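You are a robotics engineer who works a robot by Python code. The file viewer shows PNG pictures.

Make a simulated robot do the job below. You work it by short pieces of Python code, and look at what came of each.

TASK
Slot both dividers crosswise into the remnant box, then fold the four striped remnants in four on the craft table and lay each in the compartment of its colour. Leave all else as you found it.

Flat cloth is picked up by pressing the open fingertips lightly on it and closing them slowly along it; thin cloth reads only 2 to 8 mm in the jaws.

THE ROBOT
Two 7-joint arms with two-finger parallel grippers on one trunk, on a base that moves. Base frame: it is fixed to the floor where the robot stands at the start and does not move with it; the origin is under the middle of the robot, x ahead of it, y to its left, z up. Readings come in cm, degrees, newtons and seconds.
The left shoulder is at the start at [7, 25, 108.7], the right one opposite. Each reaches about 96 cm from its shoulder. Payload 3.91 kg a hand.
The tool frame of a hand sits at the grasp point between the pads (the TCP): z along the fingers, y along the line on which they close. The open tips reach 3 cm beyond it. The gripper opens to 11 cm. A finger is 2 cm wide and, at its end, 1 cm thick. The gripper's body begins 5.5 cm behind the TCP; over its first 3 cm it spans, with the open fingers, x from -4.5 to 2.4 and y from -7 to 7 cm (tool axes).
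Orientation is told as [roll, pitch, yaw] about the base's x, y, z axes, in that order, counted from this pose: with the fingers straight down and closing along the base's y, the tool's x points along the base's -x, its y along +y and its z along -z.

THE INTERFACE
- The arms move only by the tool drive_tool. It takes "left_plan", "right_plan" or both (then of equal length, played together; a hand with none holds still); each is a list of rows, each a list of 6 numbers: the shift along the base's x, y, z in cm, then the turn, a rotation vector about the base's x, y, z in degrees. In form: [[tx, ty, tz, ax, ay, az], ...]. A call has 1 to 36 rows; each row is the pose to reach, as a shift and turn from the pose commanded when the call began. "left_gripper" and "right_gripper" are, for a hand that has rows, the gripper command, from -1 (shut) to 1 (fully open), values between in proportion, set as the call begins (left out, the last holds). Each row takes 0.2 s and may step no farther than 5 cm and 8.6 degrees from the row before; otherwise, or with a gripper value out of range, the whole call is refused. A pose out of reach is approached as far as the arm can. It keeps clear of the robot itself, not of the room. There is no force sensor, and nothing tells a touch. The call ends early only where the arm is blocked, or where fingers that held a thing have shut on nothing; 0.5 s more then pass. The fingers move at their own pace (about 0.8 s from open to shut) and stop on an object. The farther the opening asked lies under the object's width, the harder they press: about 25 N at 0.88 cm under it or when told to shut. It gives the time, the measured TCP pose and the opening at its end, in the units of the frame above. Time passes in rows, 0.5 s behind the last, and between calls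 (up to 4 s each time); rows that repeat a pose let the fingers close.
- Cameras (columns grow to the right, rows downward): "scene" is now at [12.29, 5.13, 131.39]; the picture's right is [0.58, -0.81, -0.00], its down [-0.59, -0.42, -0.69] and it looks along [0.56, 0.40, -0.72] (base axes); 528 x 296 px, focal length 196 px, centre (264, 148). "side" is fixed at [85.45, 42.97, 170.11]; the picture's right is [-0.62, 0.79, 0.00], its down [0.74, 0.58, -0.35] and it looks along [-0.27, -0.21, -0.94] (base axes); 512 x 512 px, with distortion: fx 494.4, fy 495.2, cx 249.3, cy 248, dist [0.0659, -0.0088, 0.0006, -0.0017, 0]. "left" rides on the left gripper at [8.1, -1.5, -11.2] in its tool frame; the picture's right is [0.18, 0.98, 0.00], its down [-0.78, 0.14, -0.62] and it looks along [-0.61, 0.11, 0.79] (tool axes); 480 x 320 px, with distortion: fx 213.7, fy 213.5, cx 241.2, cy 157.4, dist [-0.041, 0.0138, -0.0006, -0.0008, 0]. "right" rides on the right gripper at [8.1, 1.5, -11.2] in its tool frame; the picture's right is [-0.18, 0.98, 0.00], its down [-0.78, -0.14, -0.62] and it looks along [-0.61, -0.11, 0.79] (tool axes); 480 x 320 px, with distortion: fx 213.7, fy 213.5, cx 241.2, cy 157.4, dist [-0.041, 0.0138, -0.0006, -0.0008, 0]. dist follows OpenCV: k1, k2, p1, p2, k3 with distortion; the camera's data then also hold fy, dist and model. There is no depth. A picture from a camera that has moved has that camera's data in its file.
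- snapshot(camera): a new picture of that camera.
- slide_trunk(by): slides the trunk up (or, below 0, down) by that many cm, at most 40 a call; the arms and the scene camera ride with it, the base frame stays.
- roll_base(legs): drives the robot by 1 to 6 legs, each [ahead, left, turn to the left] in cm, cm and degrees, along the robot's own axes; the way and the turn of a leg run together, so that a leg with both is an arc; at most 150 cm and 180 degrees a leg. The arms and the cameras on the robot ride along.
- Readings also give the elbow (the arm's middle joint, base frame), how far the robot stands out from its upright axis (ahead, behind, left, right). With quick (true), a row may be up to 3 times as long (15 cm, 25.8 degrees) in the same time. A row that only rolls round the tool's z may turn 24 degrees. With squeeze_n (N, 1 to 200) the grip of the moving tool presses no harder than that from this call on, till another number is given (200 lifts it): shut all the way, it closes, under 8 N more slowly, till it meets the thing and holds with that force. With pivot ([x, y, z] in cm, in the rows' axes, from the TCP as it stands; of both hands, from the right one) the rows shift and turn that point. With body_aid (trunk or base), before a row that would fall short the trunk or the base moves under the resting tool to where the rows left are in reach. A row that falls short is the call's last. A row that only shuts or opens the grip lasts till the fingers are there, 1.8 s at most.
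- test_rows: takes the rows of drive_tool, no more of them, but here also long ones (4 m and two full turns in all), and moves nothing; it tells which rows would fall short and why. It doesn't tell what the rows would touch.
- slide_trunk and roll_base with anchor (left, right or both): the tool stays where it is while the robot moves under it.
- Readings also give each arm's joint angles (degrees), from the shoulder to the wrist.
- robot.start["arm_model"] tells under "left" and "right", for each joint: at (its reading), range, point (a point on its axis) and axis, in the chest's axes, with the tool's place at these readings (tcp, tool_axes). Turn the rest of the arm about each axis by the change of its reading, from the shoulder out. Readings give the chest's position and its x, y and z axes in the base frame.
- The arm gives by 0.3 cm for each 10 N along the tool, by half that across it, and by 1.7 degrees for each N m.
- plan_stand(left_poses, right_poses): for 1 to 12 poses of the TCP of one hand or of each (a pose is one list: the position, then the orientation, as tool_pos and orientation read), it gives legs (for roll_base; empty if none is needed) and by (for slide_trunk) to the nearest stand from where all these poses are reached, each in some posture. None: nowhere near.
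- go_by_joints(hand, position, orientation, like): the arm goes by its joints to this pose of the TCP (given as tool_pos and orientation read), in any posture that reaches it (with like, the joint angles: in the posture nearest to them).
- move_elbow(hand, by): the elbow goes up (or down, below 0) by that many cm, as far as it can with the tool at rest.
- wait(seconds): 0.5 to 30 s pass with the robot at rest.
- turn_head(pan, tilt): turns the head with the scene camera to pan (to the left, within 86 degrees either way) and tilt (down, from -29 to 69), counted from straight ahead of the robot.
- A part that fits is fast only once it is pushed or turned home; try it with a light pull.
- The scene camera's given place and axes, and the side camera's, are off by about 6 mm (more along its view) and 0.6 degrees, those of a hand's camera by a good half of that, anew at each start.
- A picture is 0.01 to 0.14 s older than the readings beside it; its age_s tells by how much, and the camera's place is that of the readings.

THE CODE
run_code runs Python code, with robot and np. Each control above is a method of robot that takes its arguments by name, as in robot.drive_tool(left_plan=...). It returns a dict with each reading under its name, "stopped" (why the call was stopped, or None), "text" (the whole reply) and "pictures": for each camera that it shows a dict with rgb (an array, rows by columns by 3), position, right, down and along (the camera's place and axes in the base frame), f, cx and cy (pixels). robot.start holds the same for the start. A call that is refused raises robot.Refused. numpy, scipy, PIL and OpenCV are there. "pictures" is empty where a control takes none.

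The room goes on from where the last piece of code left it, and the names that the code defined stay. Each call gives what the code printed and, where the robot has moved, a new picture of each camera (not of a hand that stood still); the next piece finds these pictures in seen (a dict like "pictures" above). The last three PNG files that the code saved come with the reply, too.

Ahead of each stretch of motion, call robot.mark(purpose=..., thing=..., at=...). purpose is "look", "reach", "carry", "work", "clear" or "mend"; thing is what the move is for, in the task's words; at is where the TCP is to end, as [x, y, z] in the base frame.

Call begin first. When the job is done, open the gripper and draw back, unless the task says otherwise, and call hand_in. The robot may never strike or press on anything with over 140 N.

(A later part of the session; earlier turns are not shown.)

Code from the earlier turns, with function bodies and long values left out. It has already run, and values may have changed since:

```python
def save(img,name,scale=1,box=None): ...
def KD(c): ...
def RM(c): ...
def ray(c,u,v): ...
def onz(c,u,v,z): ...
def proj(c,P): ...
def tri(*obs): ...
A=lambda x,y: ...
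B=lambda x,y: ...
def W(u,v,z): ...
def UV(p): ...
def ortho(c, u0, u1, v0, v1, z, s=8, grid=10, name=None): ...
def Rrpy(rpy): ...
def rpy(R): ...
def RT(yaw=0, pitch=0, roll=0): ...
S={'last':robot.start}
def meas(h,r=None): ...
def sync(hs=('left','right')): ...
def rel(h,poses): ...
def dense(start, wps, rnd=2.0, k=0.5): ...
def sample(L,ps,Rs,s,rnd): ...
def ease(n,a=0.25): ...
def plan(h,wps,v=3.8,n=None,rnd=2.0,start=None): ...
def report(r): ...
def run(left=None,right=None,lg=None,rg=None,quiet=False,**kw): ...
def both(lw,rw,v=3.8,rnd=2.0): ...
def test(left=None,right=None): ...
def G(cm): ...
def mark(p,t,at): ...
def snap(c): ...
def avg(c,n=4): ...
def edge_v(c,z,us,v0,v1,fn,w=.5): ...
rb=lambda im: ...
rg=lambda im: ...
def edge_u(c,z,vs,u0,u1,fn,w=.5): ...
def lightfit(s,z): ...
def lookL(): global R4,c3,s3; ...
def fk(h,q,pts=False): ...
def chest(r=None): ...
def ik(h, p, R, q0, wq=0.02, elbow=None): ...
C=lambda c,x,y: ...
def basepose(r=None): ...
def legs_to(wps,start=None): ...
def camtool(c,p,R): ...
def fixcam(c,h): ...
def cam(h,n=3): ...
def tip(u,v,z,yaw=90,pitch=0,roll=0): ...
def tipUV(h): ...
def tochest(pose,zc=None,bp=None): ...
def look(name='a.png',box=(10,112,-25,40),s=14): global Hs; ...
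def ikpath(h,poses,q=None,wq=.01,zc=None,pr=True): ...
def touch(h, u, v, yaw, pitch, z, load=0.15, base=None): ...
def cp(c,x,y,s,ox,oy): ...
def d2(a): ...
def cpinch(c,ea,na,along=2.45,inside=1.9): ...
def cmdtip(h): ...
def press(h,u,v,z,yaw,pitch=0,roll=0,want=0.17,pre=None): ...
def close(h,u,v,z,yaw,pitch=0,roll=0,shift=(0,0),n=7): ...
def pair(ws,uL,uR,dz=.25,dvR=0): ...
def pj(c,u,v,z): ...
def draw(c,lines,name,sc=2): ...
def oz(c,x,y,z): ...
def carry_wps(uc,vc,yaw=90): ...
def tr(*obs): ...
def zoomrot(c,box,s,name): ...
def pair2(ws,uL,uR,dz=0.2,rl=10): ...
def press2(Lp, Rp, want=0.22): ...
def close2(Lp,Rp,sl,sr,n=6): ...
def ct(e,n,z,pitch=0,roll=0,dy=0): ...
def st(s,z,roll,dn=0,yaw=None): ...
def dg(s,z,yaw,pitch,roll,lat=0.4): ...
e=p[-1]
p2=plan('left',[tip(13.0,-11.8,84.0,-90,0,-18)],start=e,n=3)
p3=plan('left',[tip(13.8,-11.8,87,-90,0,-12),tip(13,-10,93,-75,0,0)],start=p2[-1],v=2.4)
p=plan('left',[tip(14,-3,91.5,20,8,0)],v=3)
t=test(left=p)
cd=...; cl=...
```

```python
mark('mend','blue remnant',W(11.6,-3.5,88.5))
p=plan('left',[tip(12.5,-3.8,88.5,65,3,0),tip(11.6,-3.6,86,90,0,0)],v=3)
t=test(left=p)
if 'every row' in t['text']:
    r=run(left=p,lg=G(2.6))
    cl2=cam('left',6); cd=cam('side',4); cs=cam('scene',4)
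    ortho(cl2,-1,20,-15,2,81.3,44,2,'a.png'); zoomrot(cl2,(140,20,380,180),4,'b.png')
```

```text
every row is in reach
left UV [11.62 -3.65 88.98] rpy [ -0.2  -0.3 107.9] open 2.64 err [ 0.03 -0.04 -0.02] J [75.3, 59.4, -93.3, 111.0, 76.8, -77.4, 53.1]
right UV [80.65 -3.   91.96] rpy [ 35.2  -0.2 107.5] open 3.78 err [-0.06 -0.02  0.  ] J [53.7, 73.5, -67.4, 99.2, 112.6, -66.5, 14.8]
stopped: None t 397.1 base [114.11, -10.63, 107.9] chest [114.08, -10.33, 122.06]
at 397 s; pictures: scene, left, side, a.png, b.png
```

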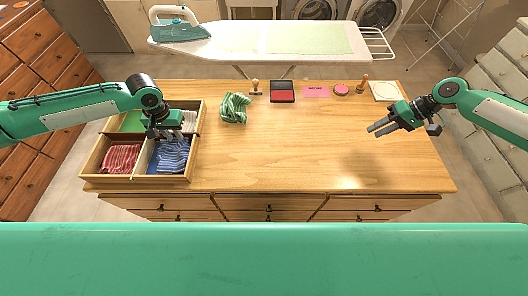

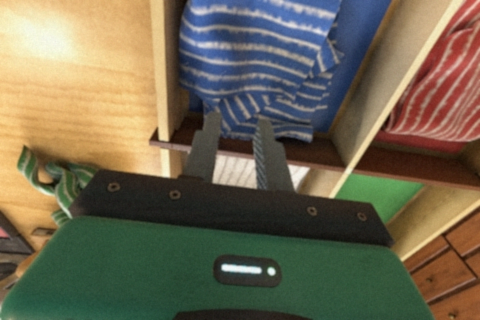

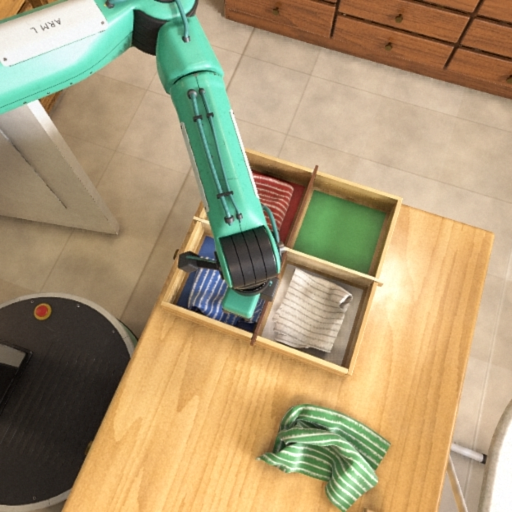

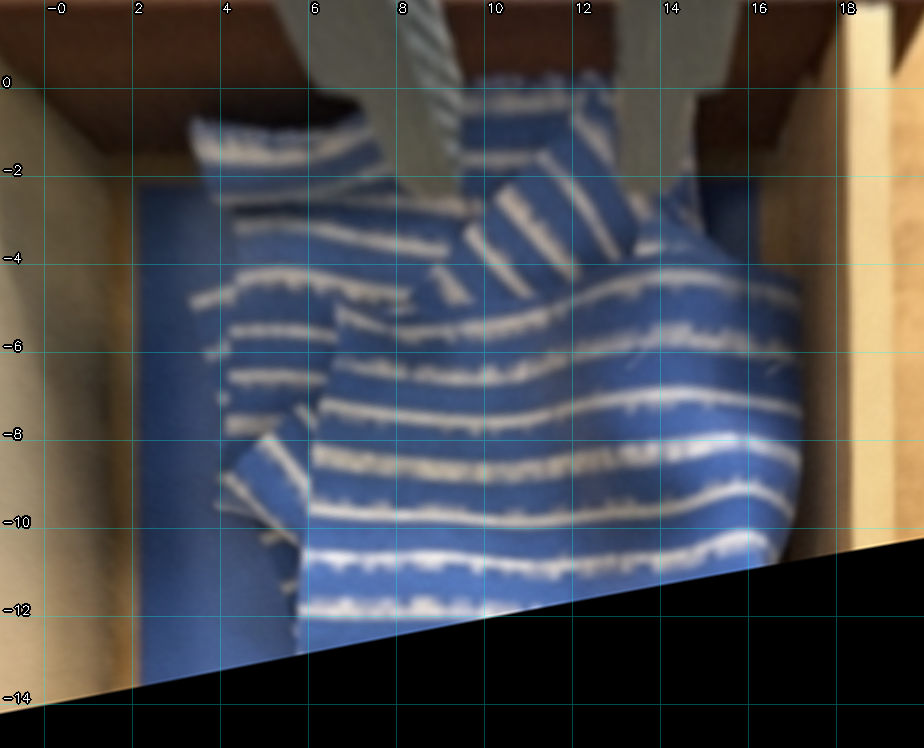

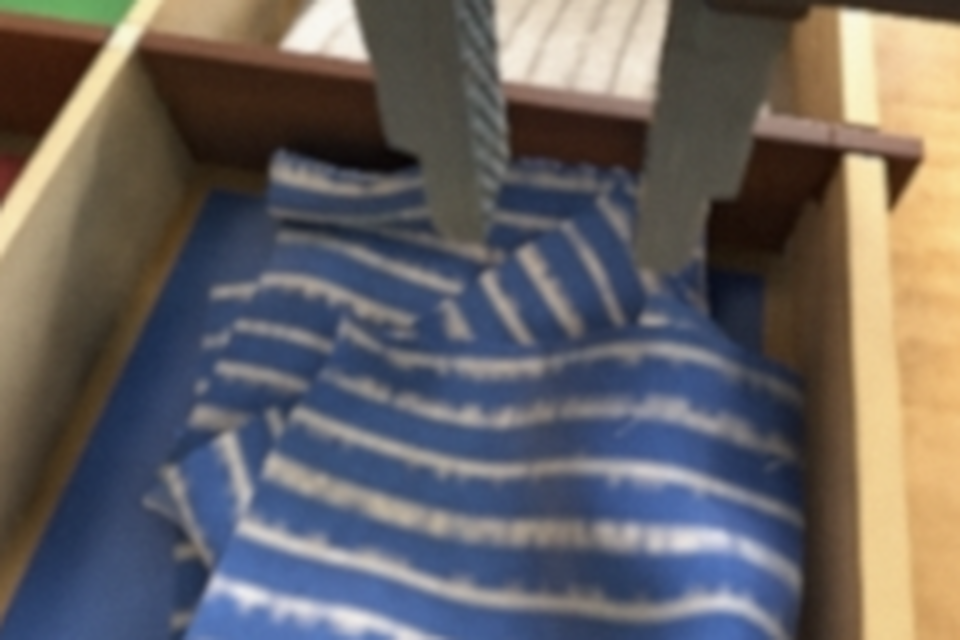

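```python
r=run(left=plan('left',[tip(11.6,-3.35,82.2,90,0,0)],v=1.3)+[tip(11.6,-3.35,81.5),tip(11.6,-3.35,80.95)],lg=-1,squeeze_n=25)
print(tipUV('left'))
cl2=cam('left',4); zoomrot(cl2,(140,20,380,180),4,'b.png')
```

```text
left UV [11.61 -3.36 83.93] rpy [ -0.2  -0.2 107.9] open 0.0 err [ 0.01 -0.01 -0.02] J [71.8, 57.3, -96.0, 107.2, 73.6, -72.5, 52.8]
right UV [80.67 -2.97 91.95] rpy [ 35.2  -0.2 107.5] open 3.78 err [-0.05  0.01 -0.01] J [53.8, 73.6, -67.4, 99.3, 112.7, -66.5, 14.9]
stopped: None t 398.6 base [114.11, -10.63, 107.9] chest [114.09, -10.32, 121.96]
[11.62 -3.35 80.93]
at 399 s; pictures: scene, left, side, b.png
```

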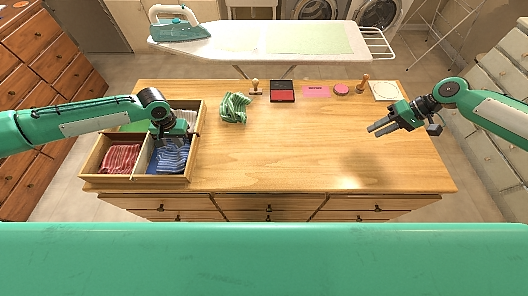

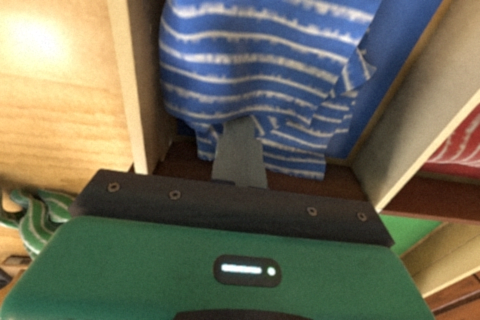

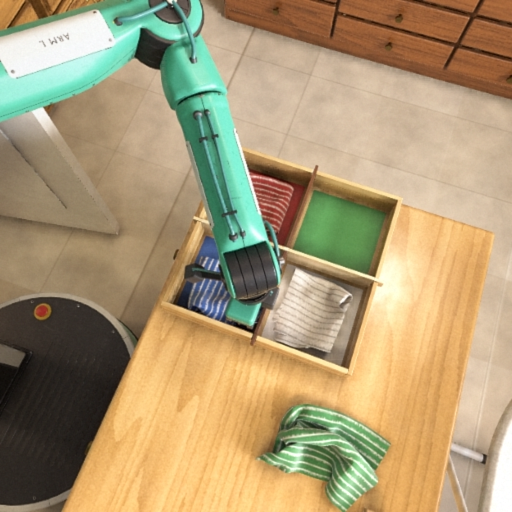

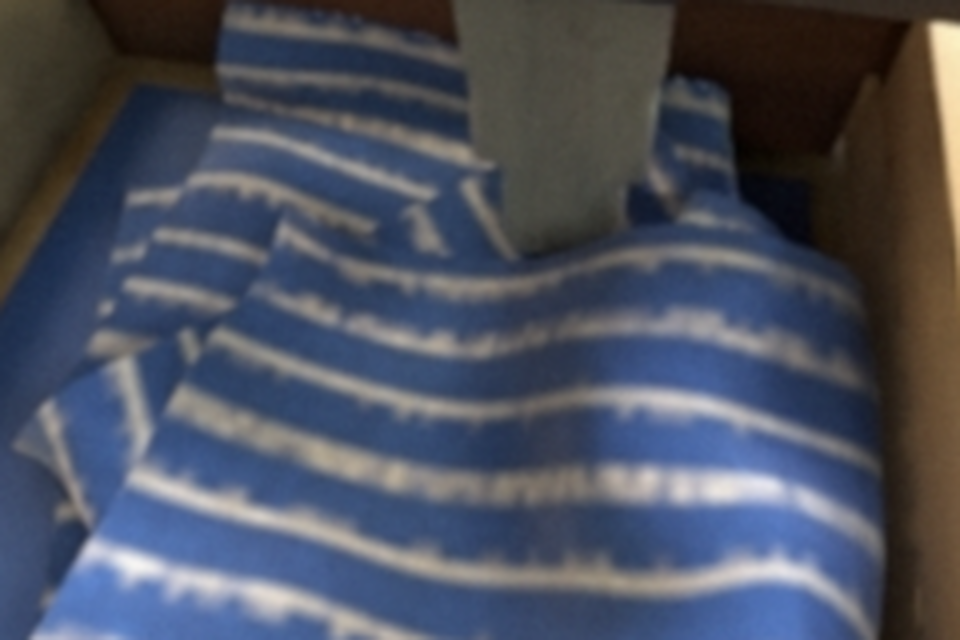

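```python
zz=80.75
r=run(left=[tip(11.6,-3.35,zz)],quiet=True); g=tipUV('left')[2]-zz; print(g)
if g<0.02:
    zz=80.58; r=run(left=[tip(11.6,-3.35,zz)],quiet=True); g=tipUV('left')[2]-zz; print(g)
zz=zz+g-0.09
r=run(left=plan('left',[tip(8.8,-3.5,zz,97,0,0)],n=5))
cl2=cam('left',4); zoomrot(cl2,(100,0,380,180),4,'b.png'); ortho(cl2,-1,20,-15,2,81.1,44,2,'a.png')
```

```text
0.05003655394190787
left UV [ 8.85 -3.44 83.78] rpy [ -0.2  -0.1 114.6] open 0.0 err [0.03 0.07 0.07] J [70.9, 60.2, -95.1, 106.4, 74.1, -71.8, 55.8]
right UV [80.68 -3.   91.94] rpy [ 35.2  -0.2 107.5] open 3.78 err [-0.04 -0.01 -0.02] J [53.8, 73.5, -67.4, 99.3, 112.7, -66.5, 14.9]
stopped: None t 400.4 base [114.11, -10.63, 107.9] chest [114.11, -10.35, 121.96]
at 400 s; pictures: scene, left, side, b.png, a.png
```

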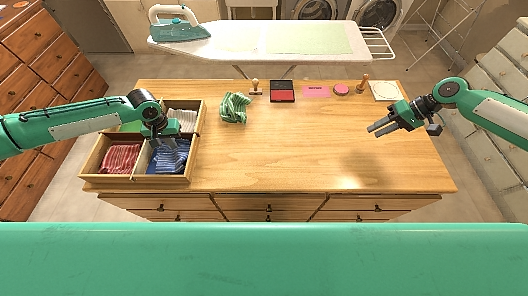

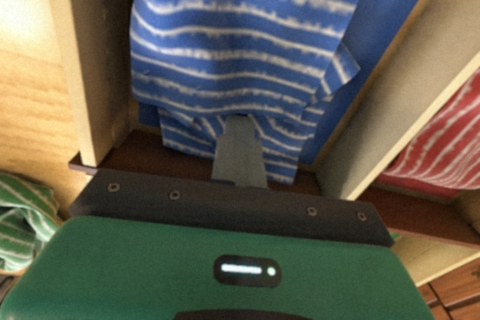

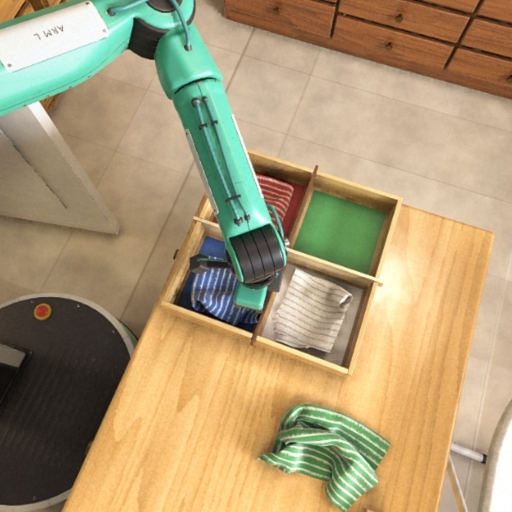

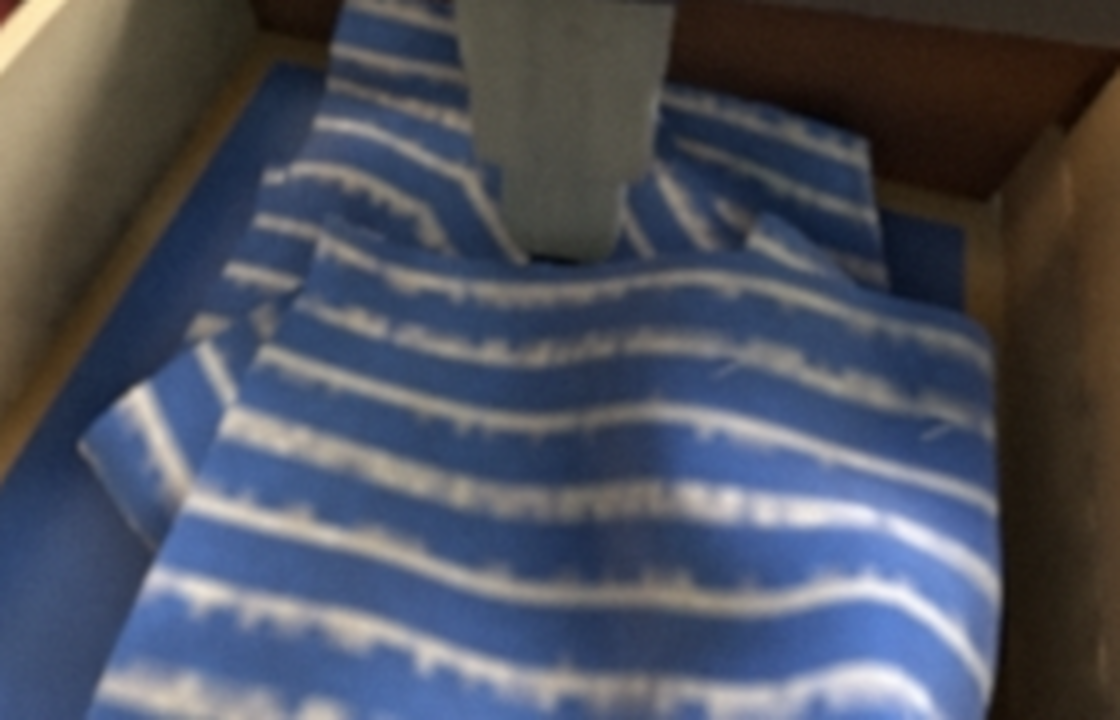

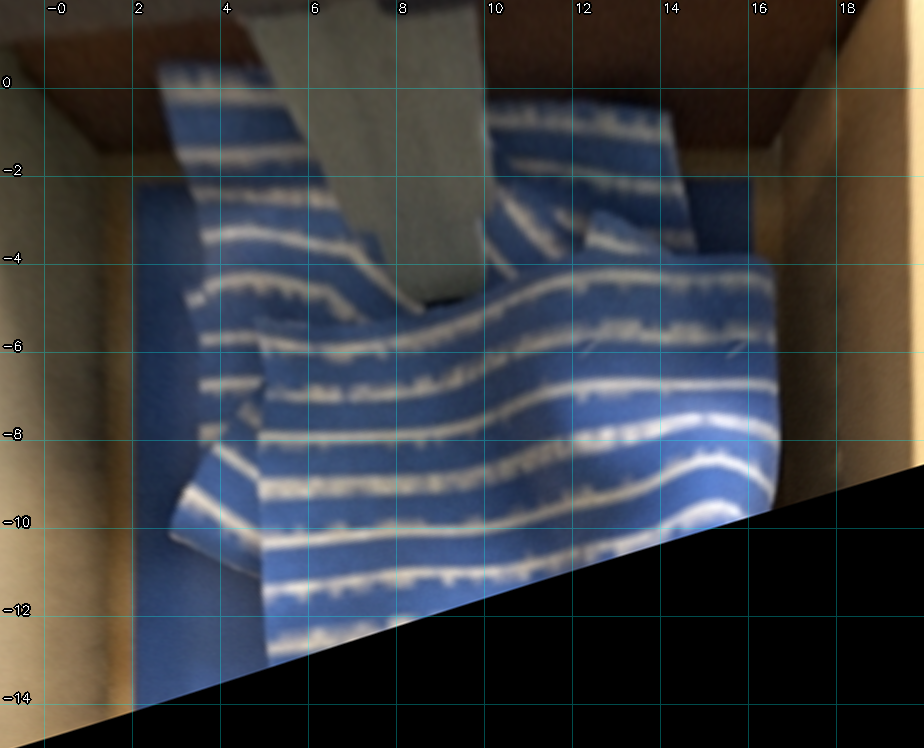

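```python
p=plan('left',[tip(7.4,-3.8,zz,106,0,0),tip(6.2,-4.2,zz,115,0,0)],n=6)
r=run(left=p,quiet=True)
mark('clear','blue remnant',W(9,-3,93))
r=run(left=plan('left',[tip(6.3,-4.1,84,115,0,0),tip(8.5,-4,90,100,6,0)],v=2.5))
cl2=cam('left',4); zoomrot(cl2,(100,0,380,180),4,'b.png'); ortho(cl2,-1,20,-18,2,81.1,44,2,'a.png')
cs=cam('scene',4); save(cs['rgb'],'c.png',14,(135,125,205,185))
```

```text
left UV [ 8.5  -3.68 93.  ] rpy [ -0.2   5.6 117.6] open 0.0 err [0.05 0.03 0.02] J [77.6, 62.2, -89.6, 108.5, 85.8, -84.6, 55.9]
right UV [80.66 -2.98 91.95] rpy [ 35.2  -0.2 107.5] open 3.78 err [-0.06  0.   -0.01] J [53.7, 73.5, -67.4, 99.3, 112.6, -66.5, 14.8]
stopped: None t 403.6 base [114.11, -10.63, 107.9] chest [114.09, -10.34, 122.01]
at 404 s; pictures: scene, left, side, b.png, a.png, c.png
```

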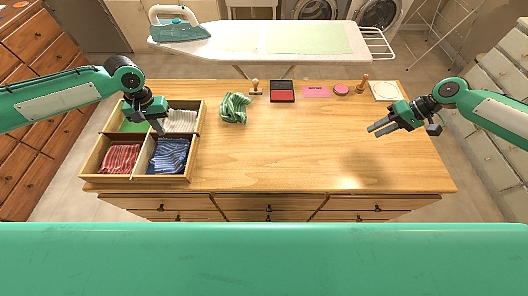

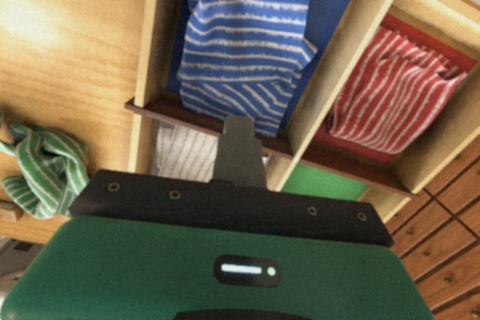

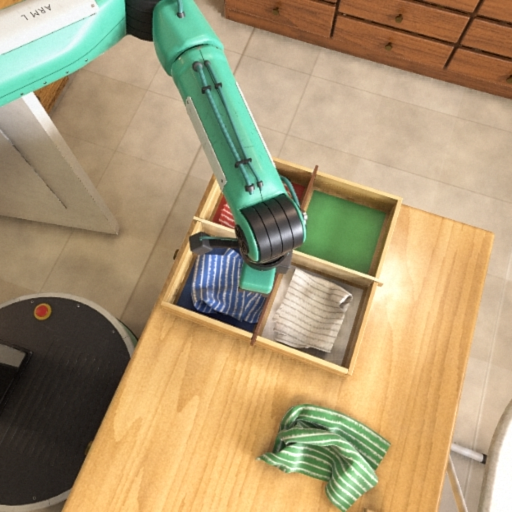

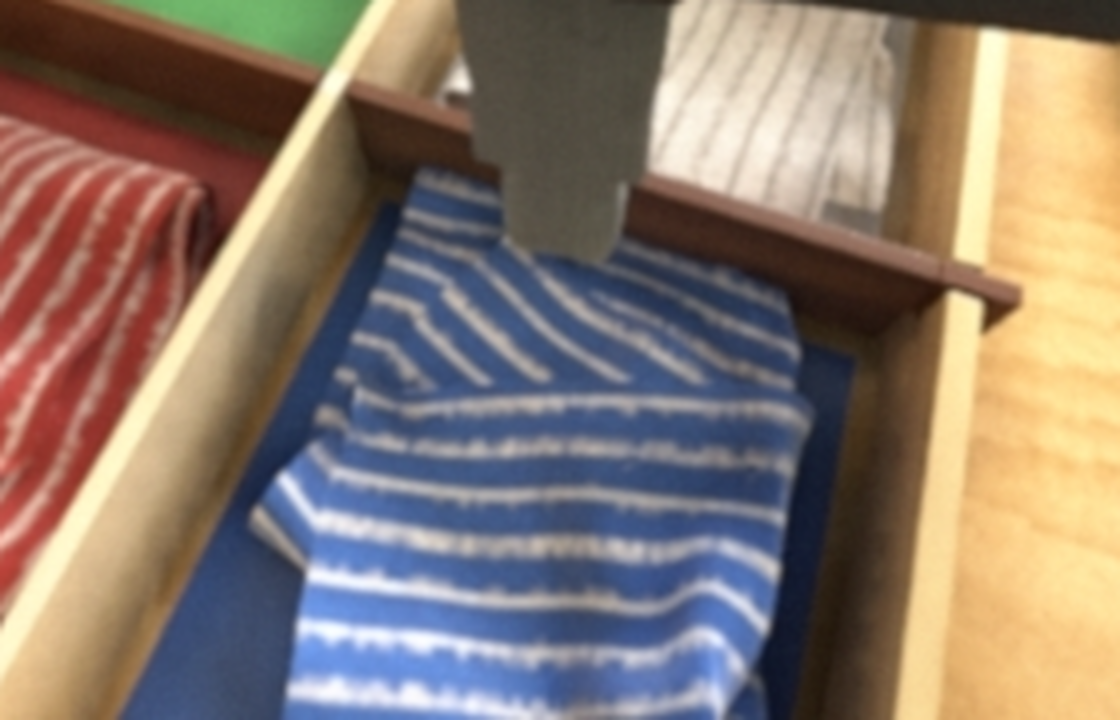

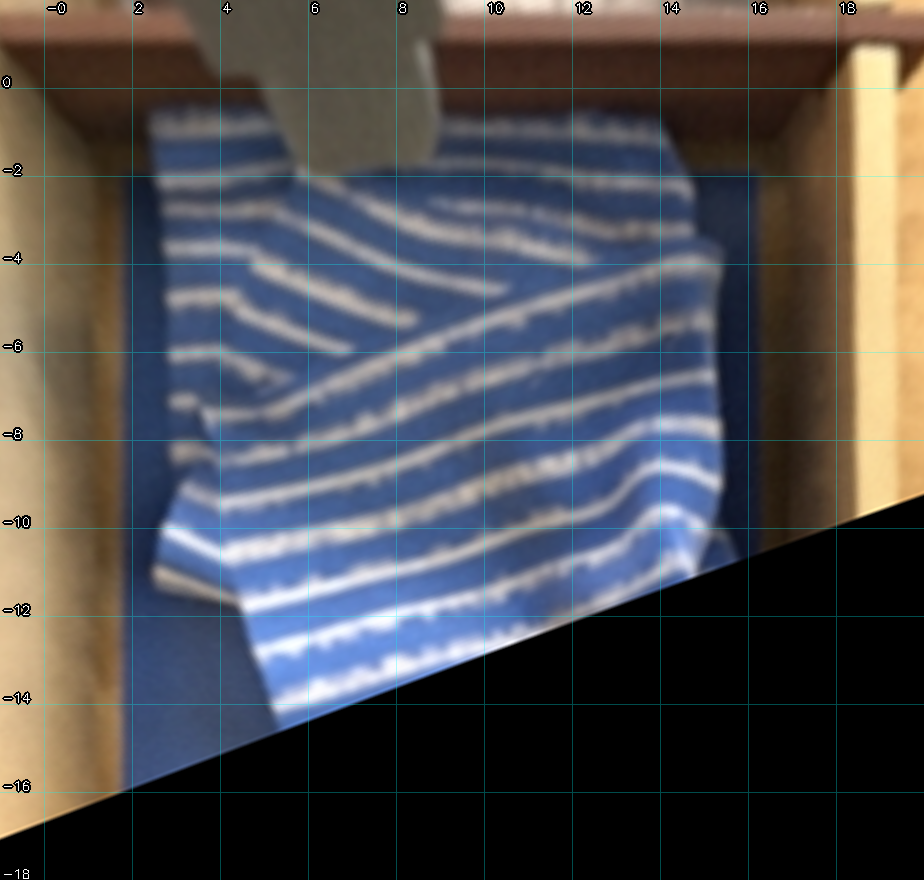

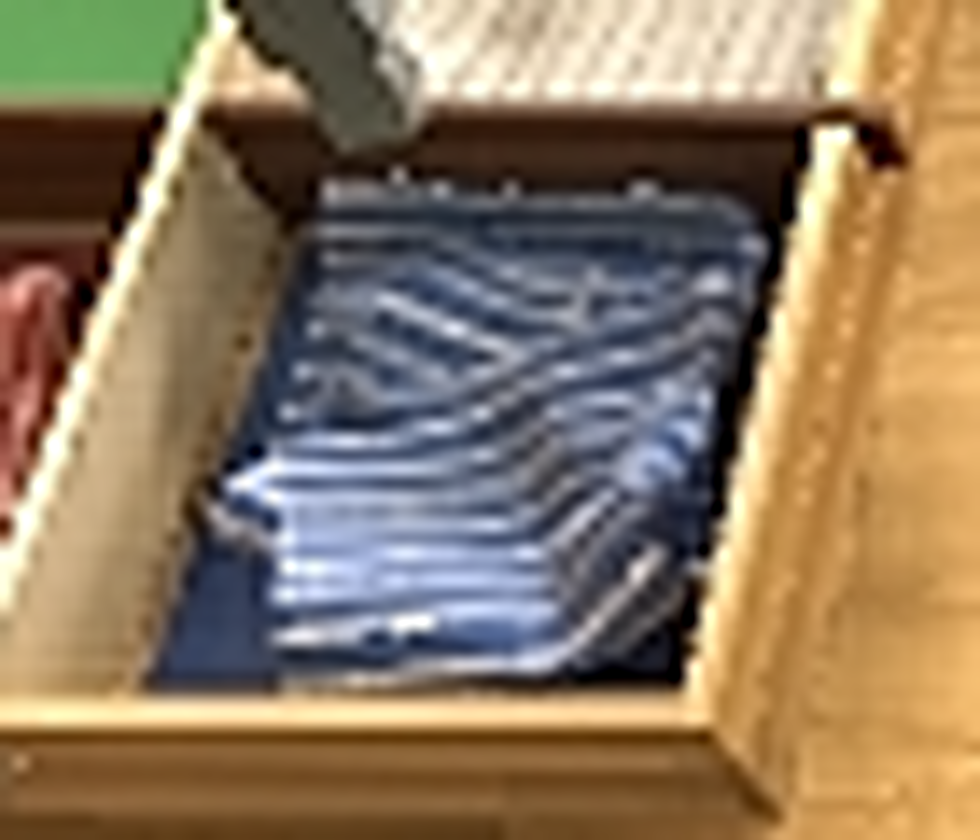

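```python
mark('mend','blue remnant',W(6.2,-6.1,83.8))
Pm=(6.2,-6.1); ym=-15
e=tip(*Pm,82.0,ym,0,-1)
p=plan('left',[tip(7,-5.5,88.5,20,2,0),tip(*Pm,86,ym,0,-1),e],v=2.6)+[tip(*Pm,81.3,ym,0,-1),tip(*Pm,80.72,ym,0,-1)]
t=test(left=p)
if 'every row' in t['text']:
    r=run(left=p,lg=G(4.5)); print(tipUV('left'))
    cl2=cam('left',4); zoomrot(cl2,(100,0,380,180),4,'b.png'); ortho(cl2,-1,20,-18,2,81.0,44,2,'a.png')
```

```text
every row is in reach
left UV [ 6.22 -6.07 83.85] rpy [-1.3 -0.3  2.9] open 4.49 err [ 0.01 -0.02  0.13] J [72.3, 64.7, -98.0, 109.0, 75.2, -70.8, -57.8]
right UV [80.67 -3.01 91.97] rpy [ 35.2  -0.2 107.5] open 3.78 err [-0.04 -0.03  0.01] J [53.7, 73.5, -67.4, 99.2, 112.6, -66.5, 14.8]
stopped: None t 410.2 base [114.11, -10.63, 107.9] chest [114.12, -10.4, 122.07]
[ 6.22 -6.14 80.85]
at 410 s; pictures: scene, left, side, b.png, a.png
```

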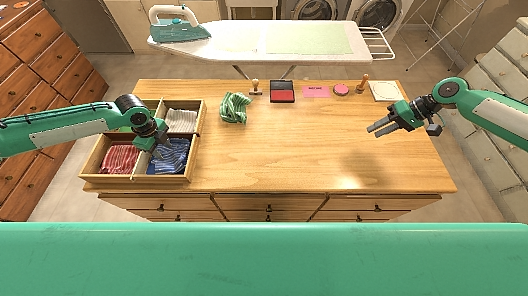

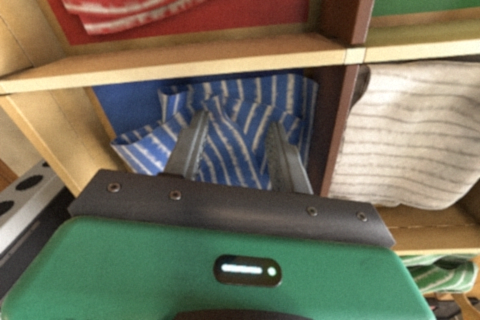

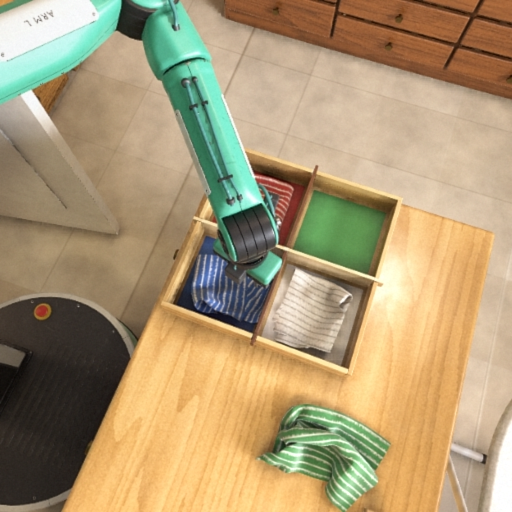

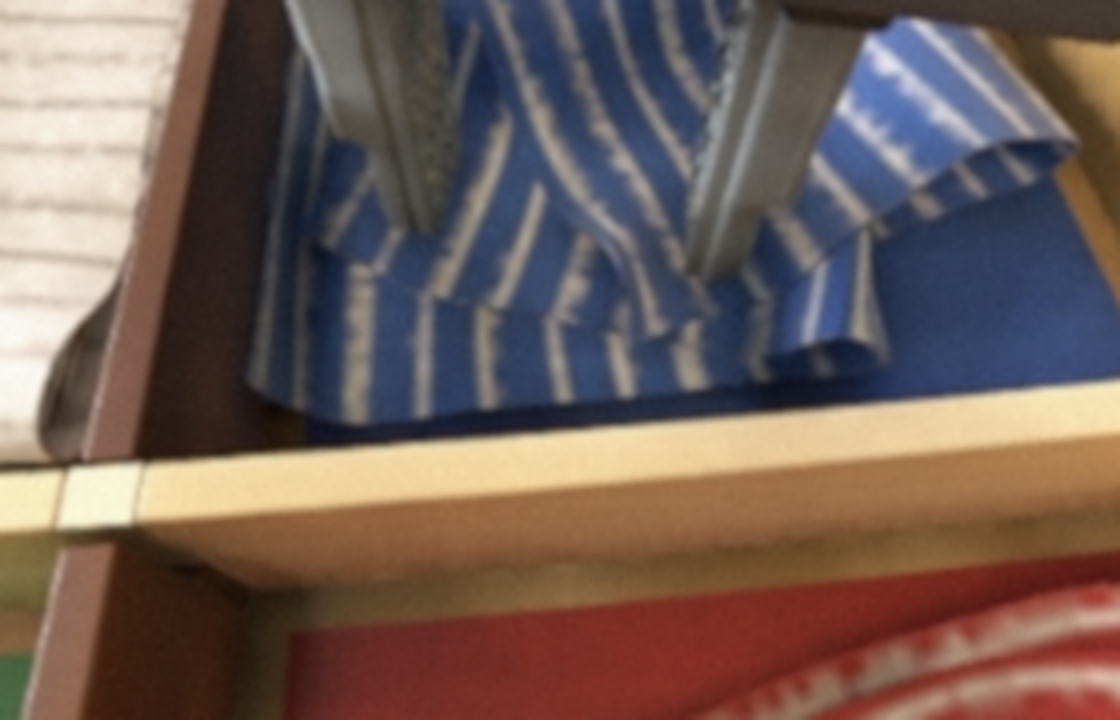

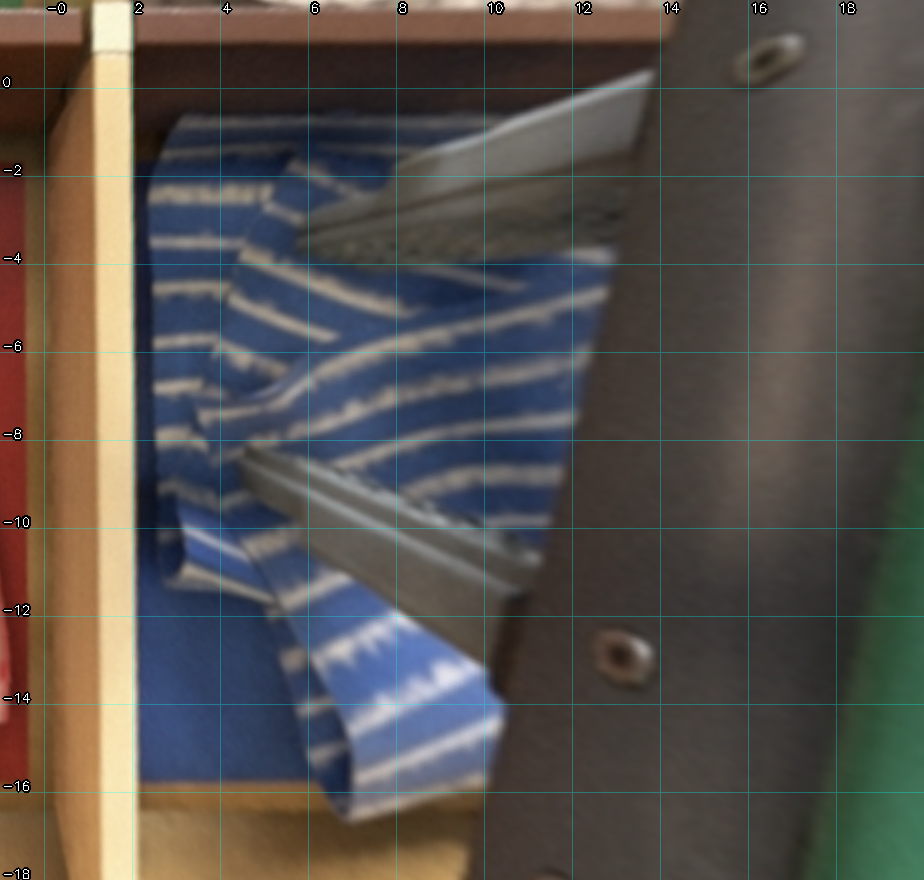

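```python
p=[tip(Pm[0]+0.08*f,Pm[1]+0.3*f,80.76,ym,0,-1) for f in np.linspace(0.1,1,10)]
r=run(left=p,lg=G(1.6),squeeze_n=7,quiet=True); print(r['left_opening'],tipUV('left'))
cl2=cam('left',4); zoomrot(cl2,(100,0,380,180),4,'b.png'); ortho(cl2,-1,20,-18,2,81.0,44,2,'a.png')
```

```text
1.43 [ 6.33 -5.85 80.82]
at 415 s; pictures: scene, left, side, b.png, a.png
```

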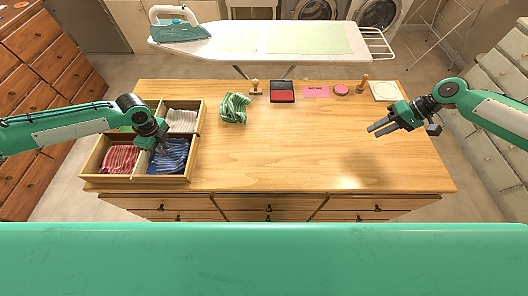

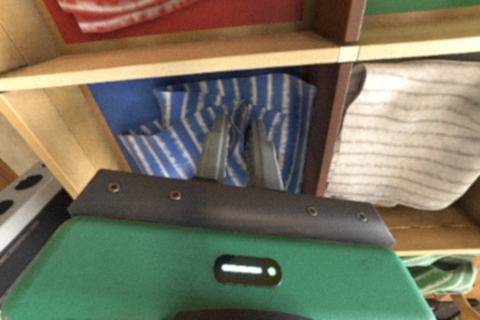

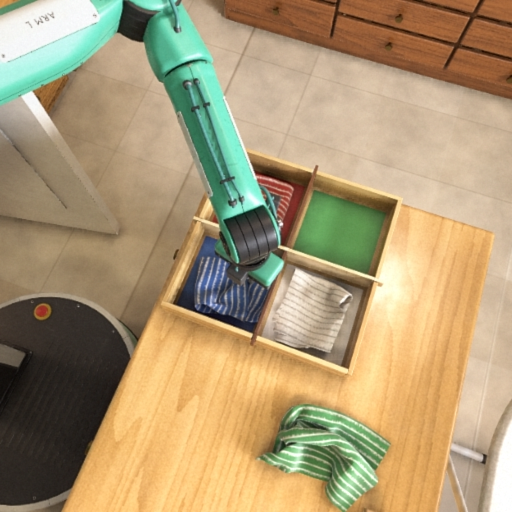

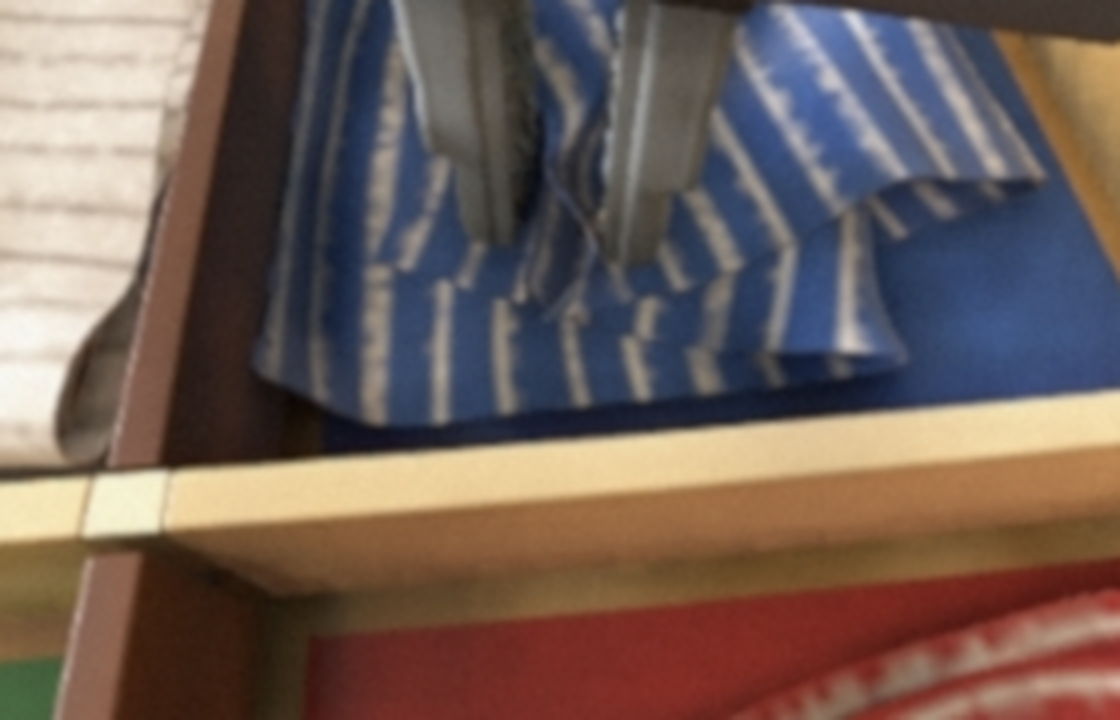

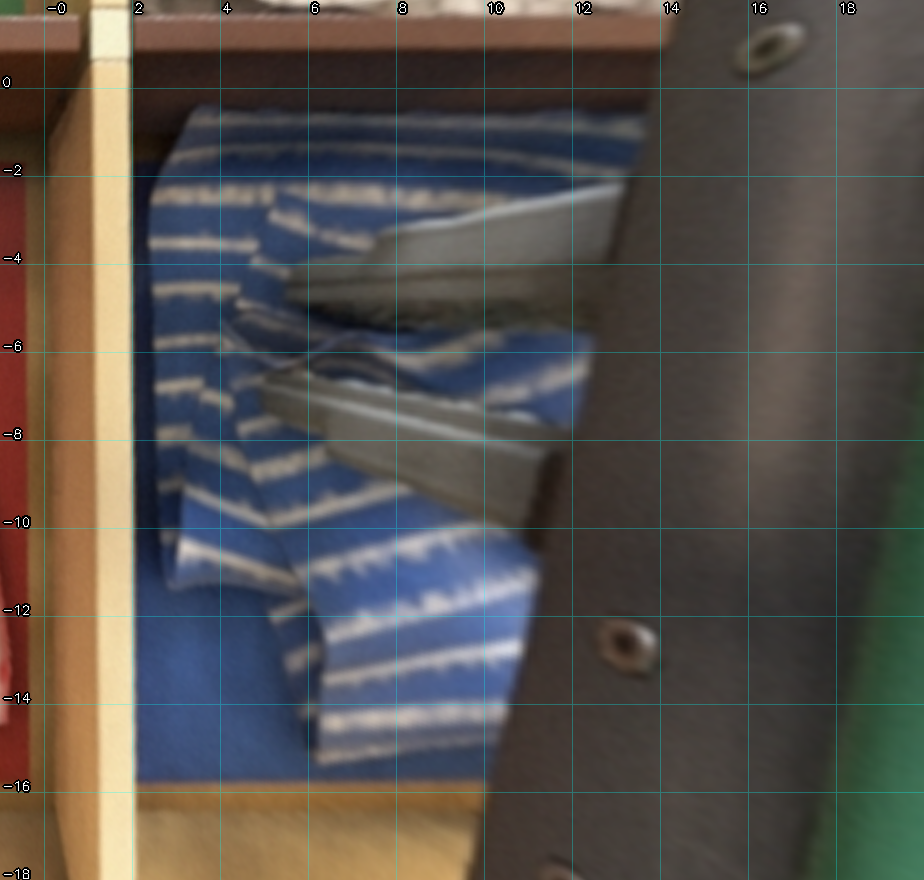

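```python
mark('clear','blue remnant',W(14,-2,96))
p=plan('left',[tip(6.4,-5.8,84,ym,0,-1),tip(8,-5,89.5,5,3,0),tip(12,-4,93,30,10,0)],v=2.8)
r=run(left=p,squeeze_n=25)
cl2=cam('left',5); zoomrot(cl2,(80,0,360,180),4,'b.png'); ortho(cl2,-1,20,-18,2,81.1,44,2,'a.png')
cs=cam('scene',4); save(cs['rgb'],'c.png',14,(135,125,205,185))
```

```text
left UV [12.52 -3.74 95.91] rpy [-0.2  9.7 47.8] open 1.43 err [ 0.06  0.02 -0.04] J [84.3, 55.1, -93.8, 111.6, 83.3, -92.9, -3.2]
right UV [80.68 -3.   91.94] rpy [ 35.2  -0.2 107.5] open 3.78 err [-0.04 -0.01 -0.02] J [53.8, 73.6, -67.4, 99.4, 112.7, -66.6, 14.9]
stopped: None t 417.6 base [114.11, -10.63, 107.9] chest [114.14, -10.31, 121.89]
at 418 s; pictures: scene, left, side, b.png, a.png, c.png
```

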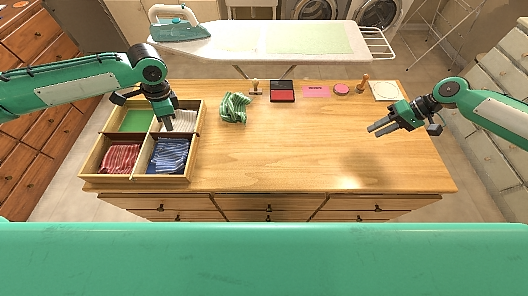

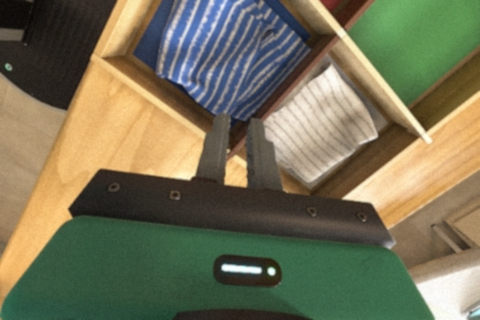

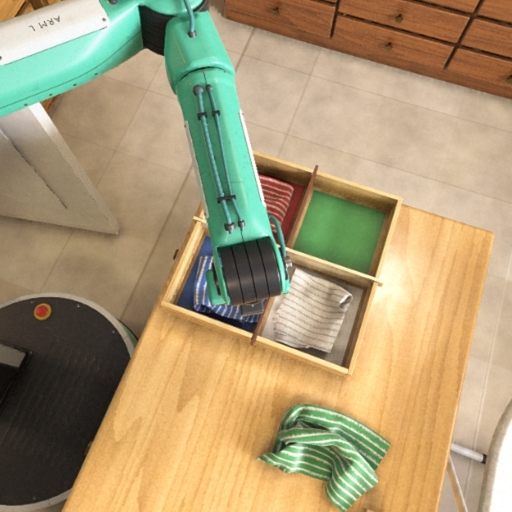

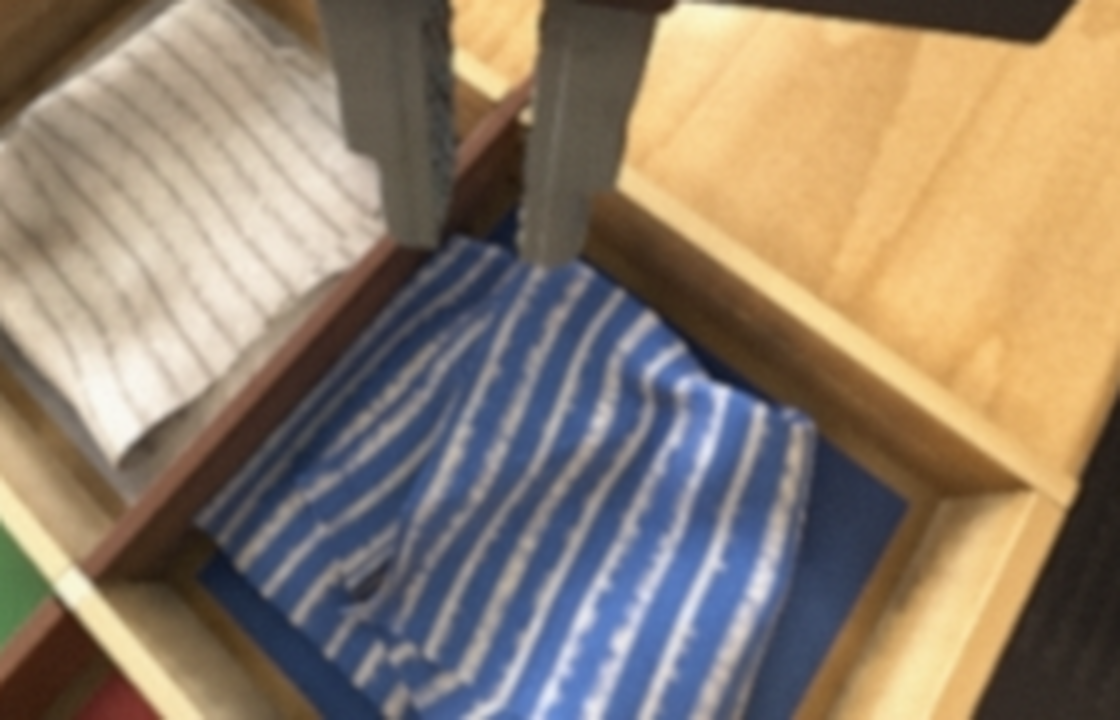

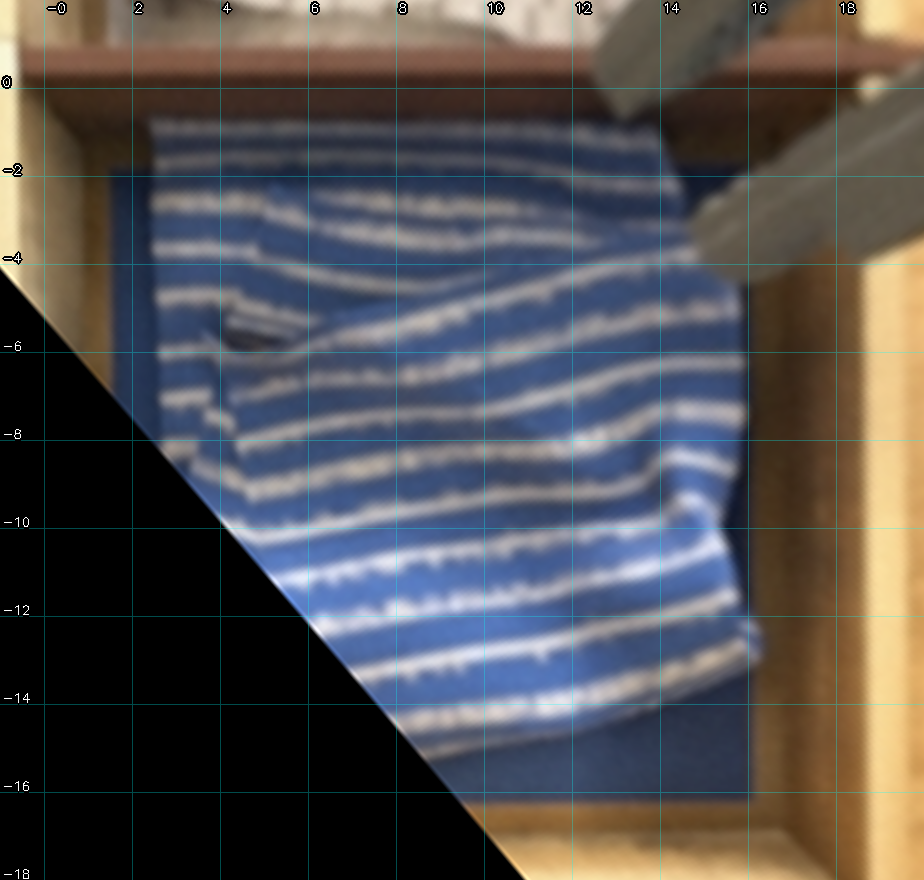

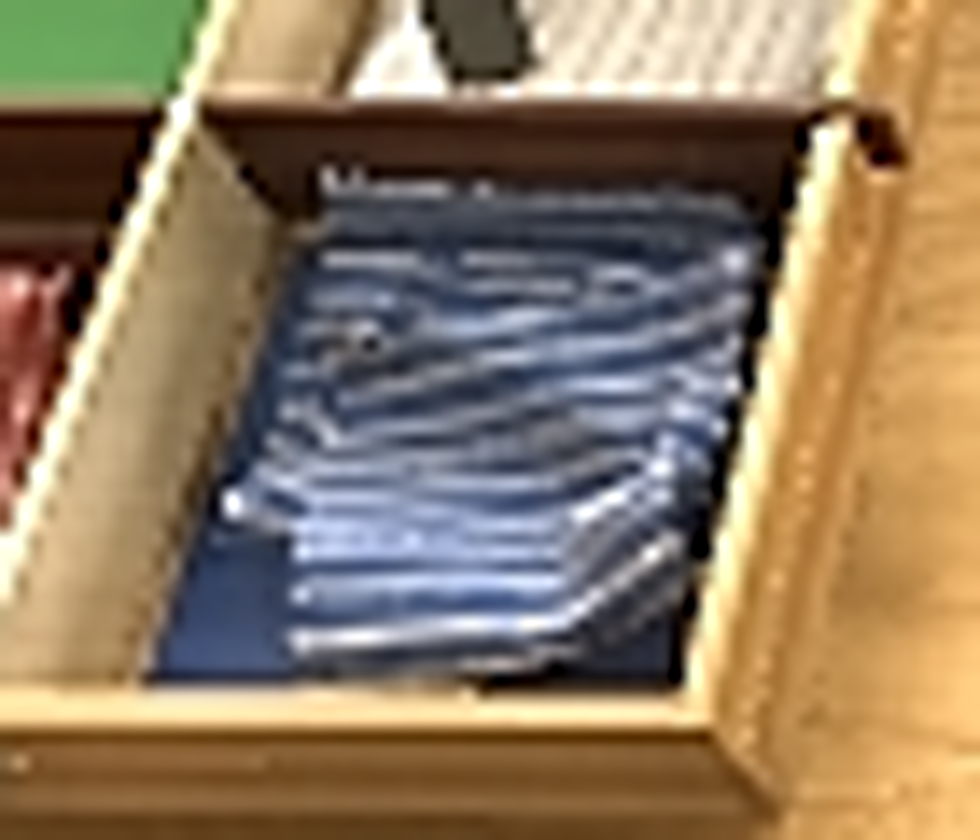

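```python
cs=cam('side',4); cc=cam('scene',4); cl=cam('left',3)
ortho(cs,-20,90,-25,40,80.1,10,10,'a.png')
ortho(cs,15,50,-2,34,80.5,26,5,'b.png')
save(cc['rgb'],'c.png',2.5)
print(S['last']['text'])
print(UV(cs['position']),UV(cc['position']),UV(cl['position']))
```

```text
clock: 417.6
left_tool_pos: [69.91, 29.37, 95.91]
left_orientation: [-0.2, 9.7, 47.8]
left_opening: 1.43
left_joint angles: [84.3, 55.1, -93.8, 111.6, 83.3, -92.9, -3.2]
left_elbow: [50.61, 1.6, 119.42]
right_tool_pos: [134.58, 50.91, 91.94]
right_orientation: [35.2, -0.2, 107.5]
right_opening: 3.78
right_joint angles: [53.8, 73.6, -67.4, 99.4, 112.7, -66.6, 14.9]
right_elbow: [168.41, 25.79, 114.79]
left joints allow a turn about the tool's z of: [160.0, -170.0]
trunk travel left (down, up): [-65.5, 28.5]
robot x, y, heading: [114.11, -10.63, 107.9]
stands out: [59.0, 29.0, 64.0, 70.0]
chest position: [114.14, -10.31, 121.89]
chest axes: [[-0.3096, 0.9509, -0.0033], [-0.9509, -0.3096, 0.0006], [-0.0004, 0.0033, 1.0]]
head pan, tilt: [-0.1, 57.9]
[ 31.47   4.46 170.11] [ 42.45 -42.76 143.07] [  7.9   -7.99 108.35]
at 418 s; pictures: a.png, b.png, c.png
```

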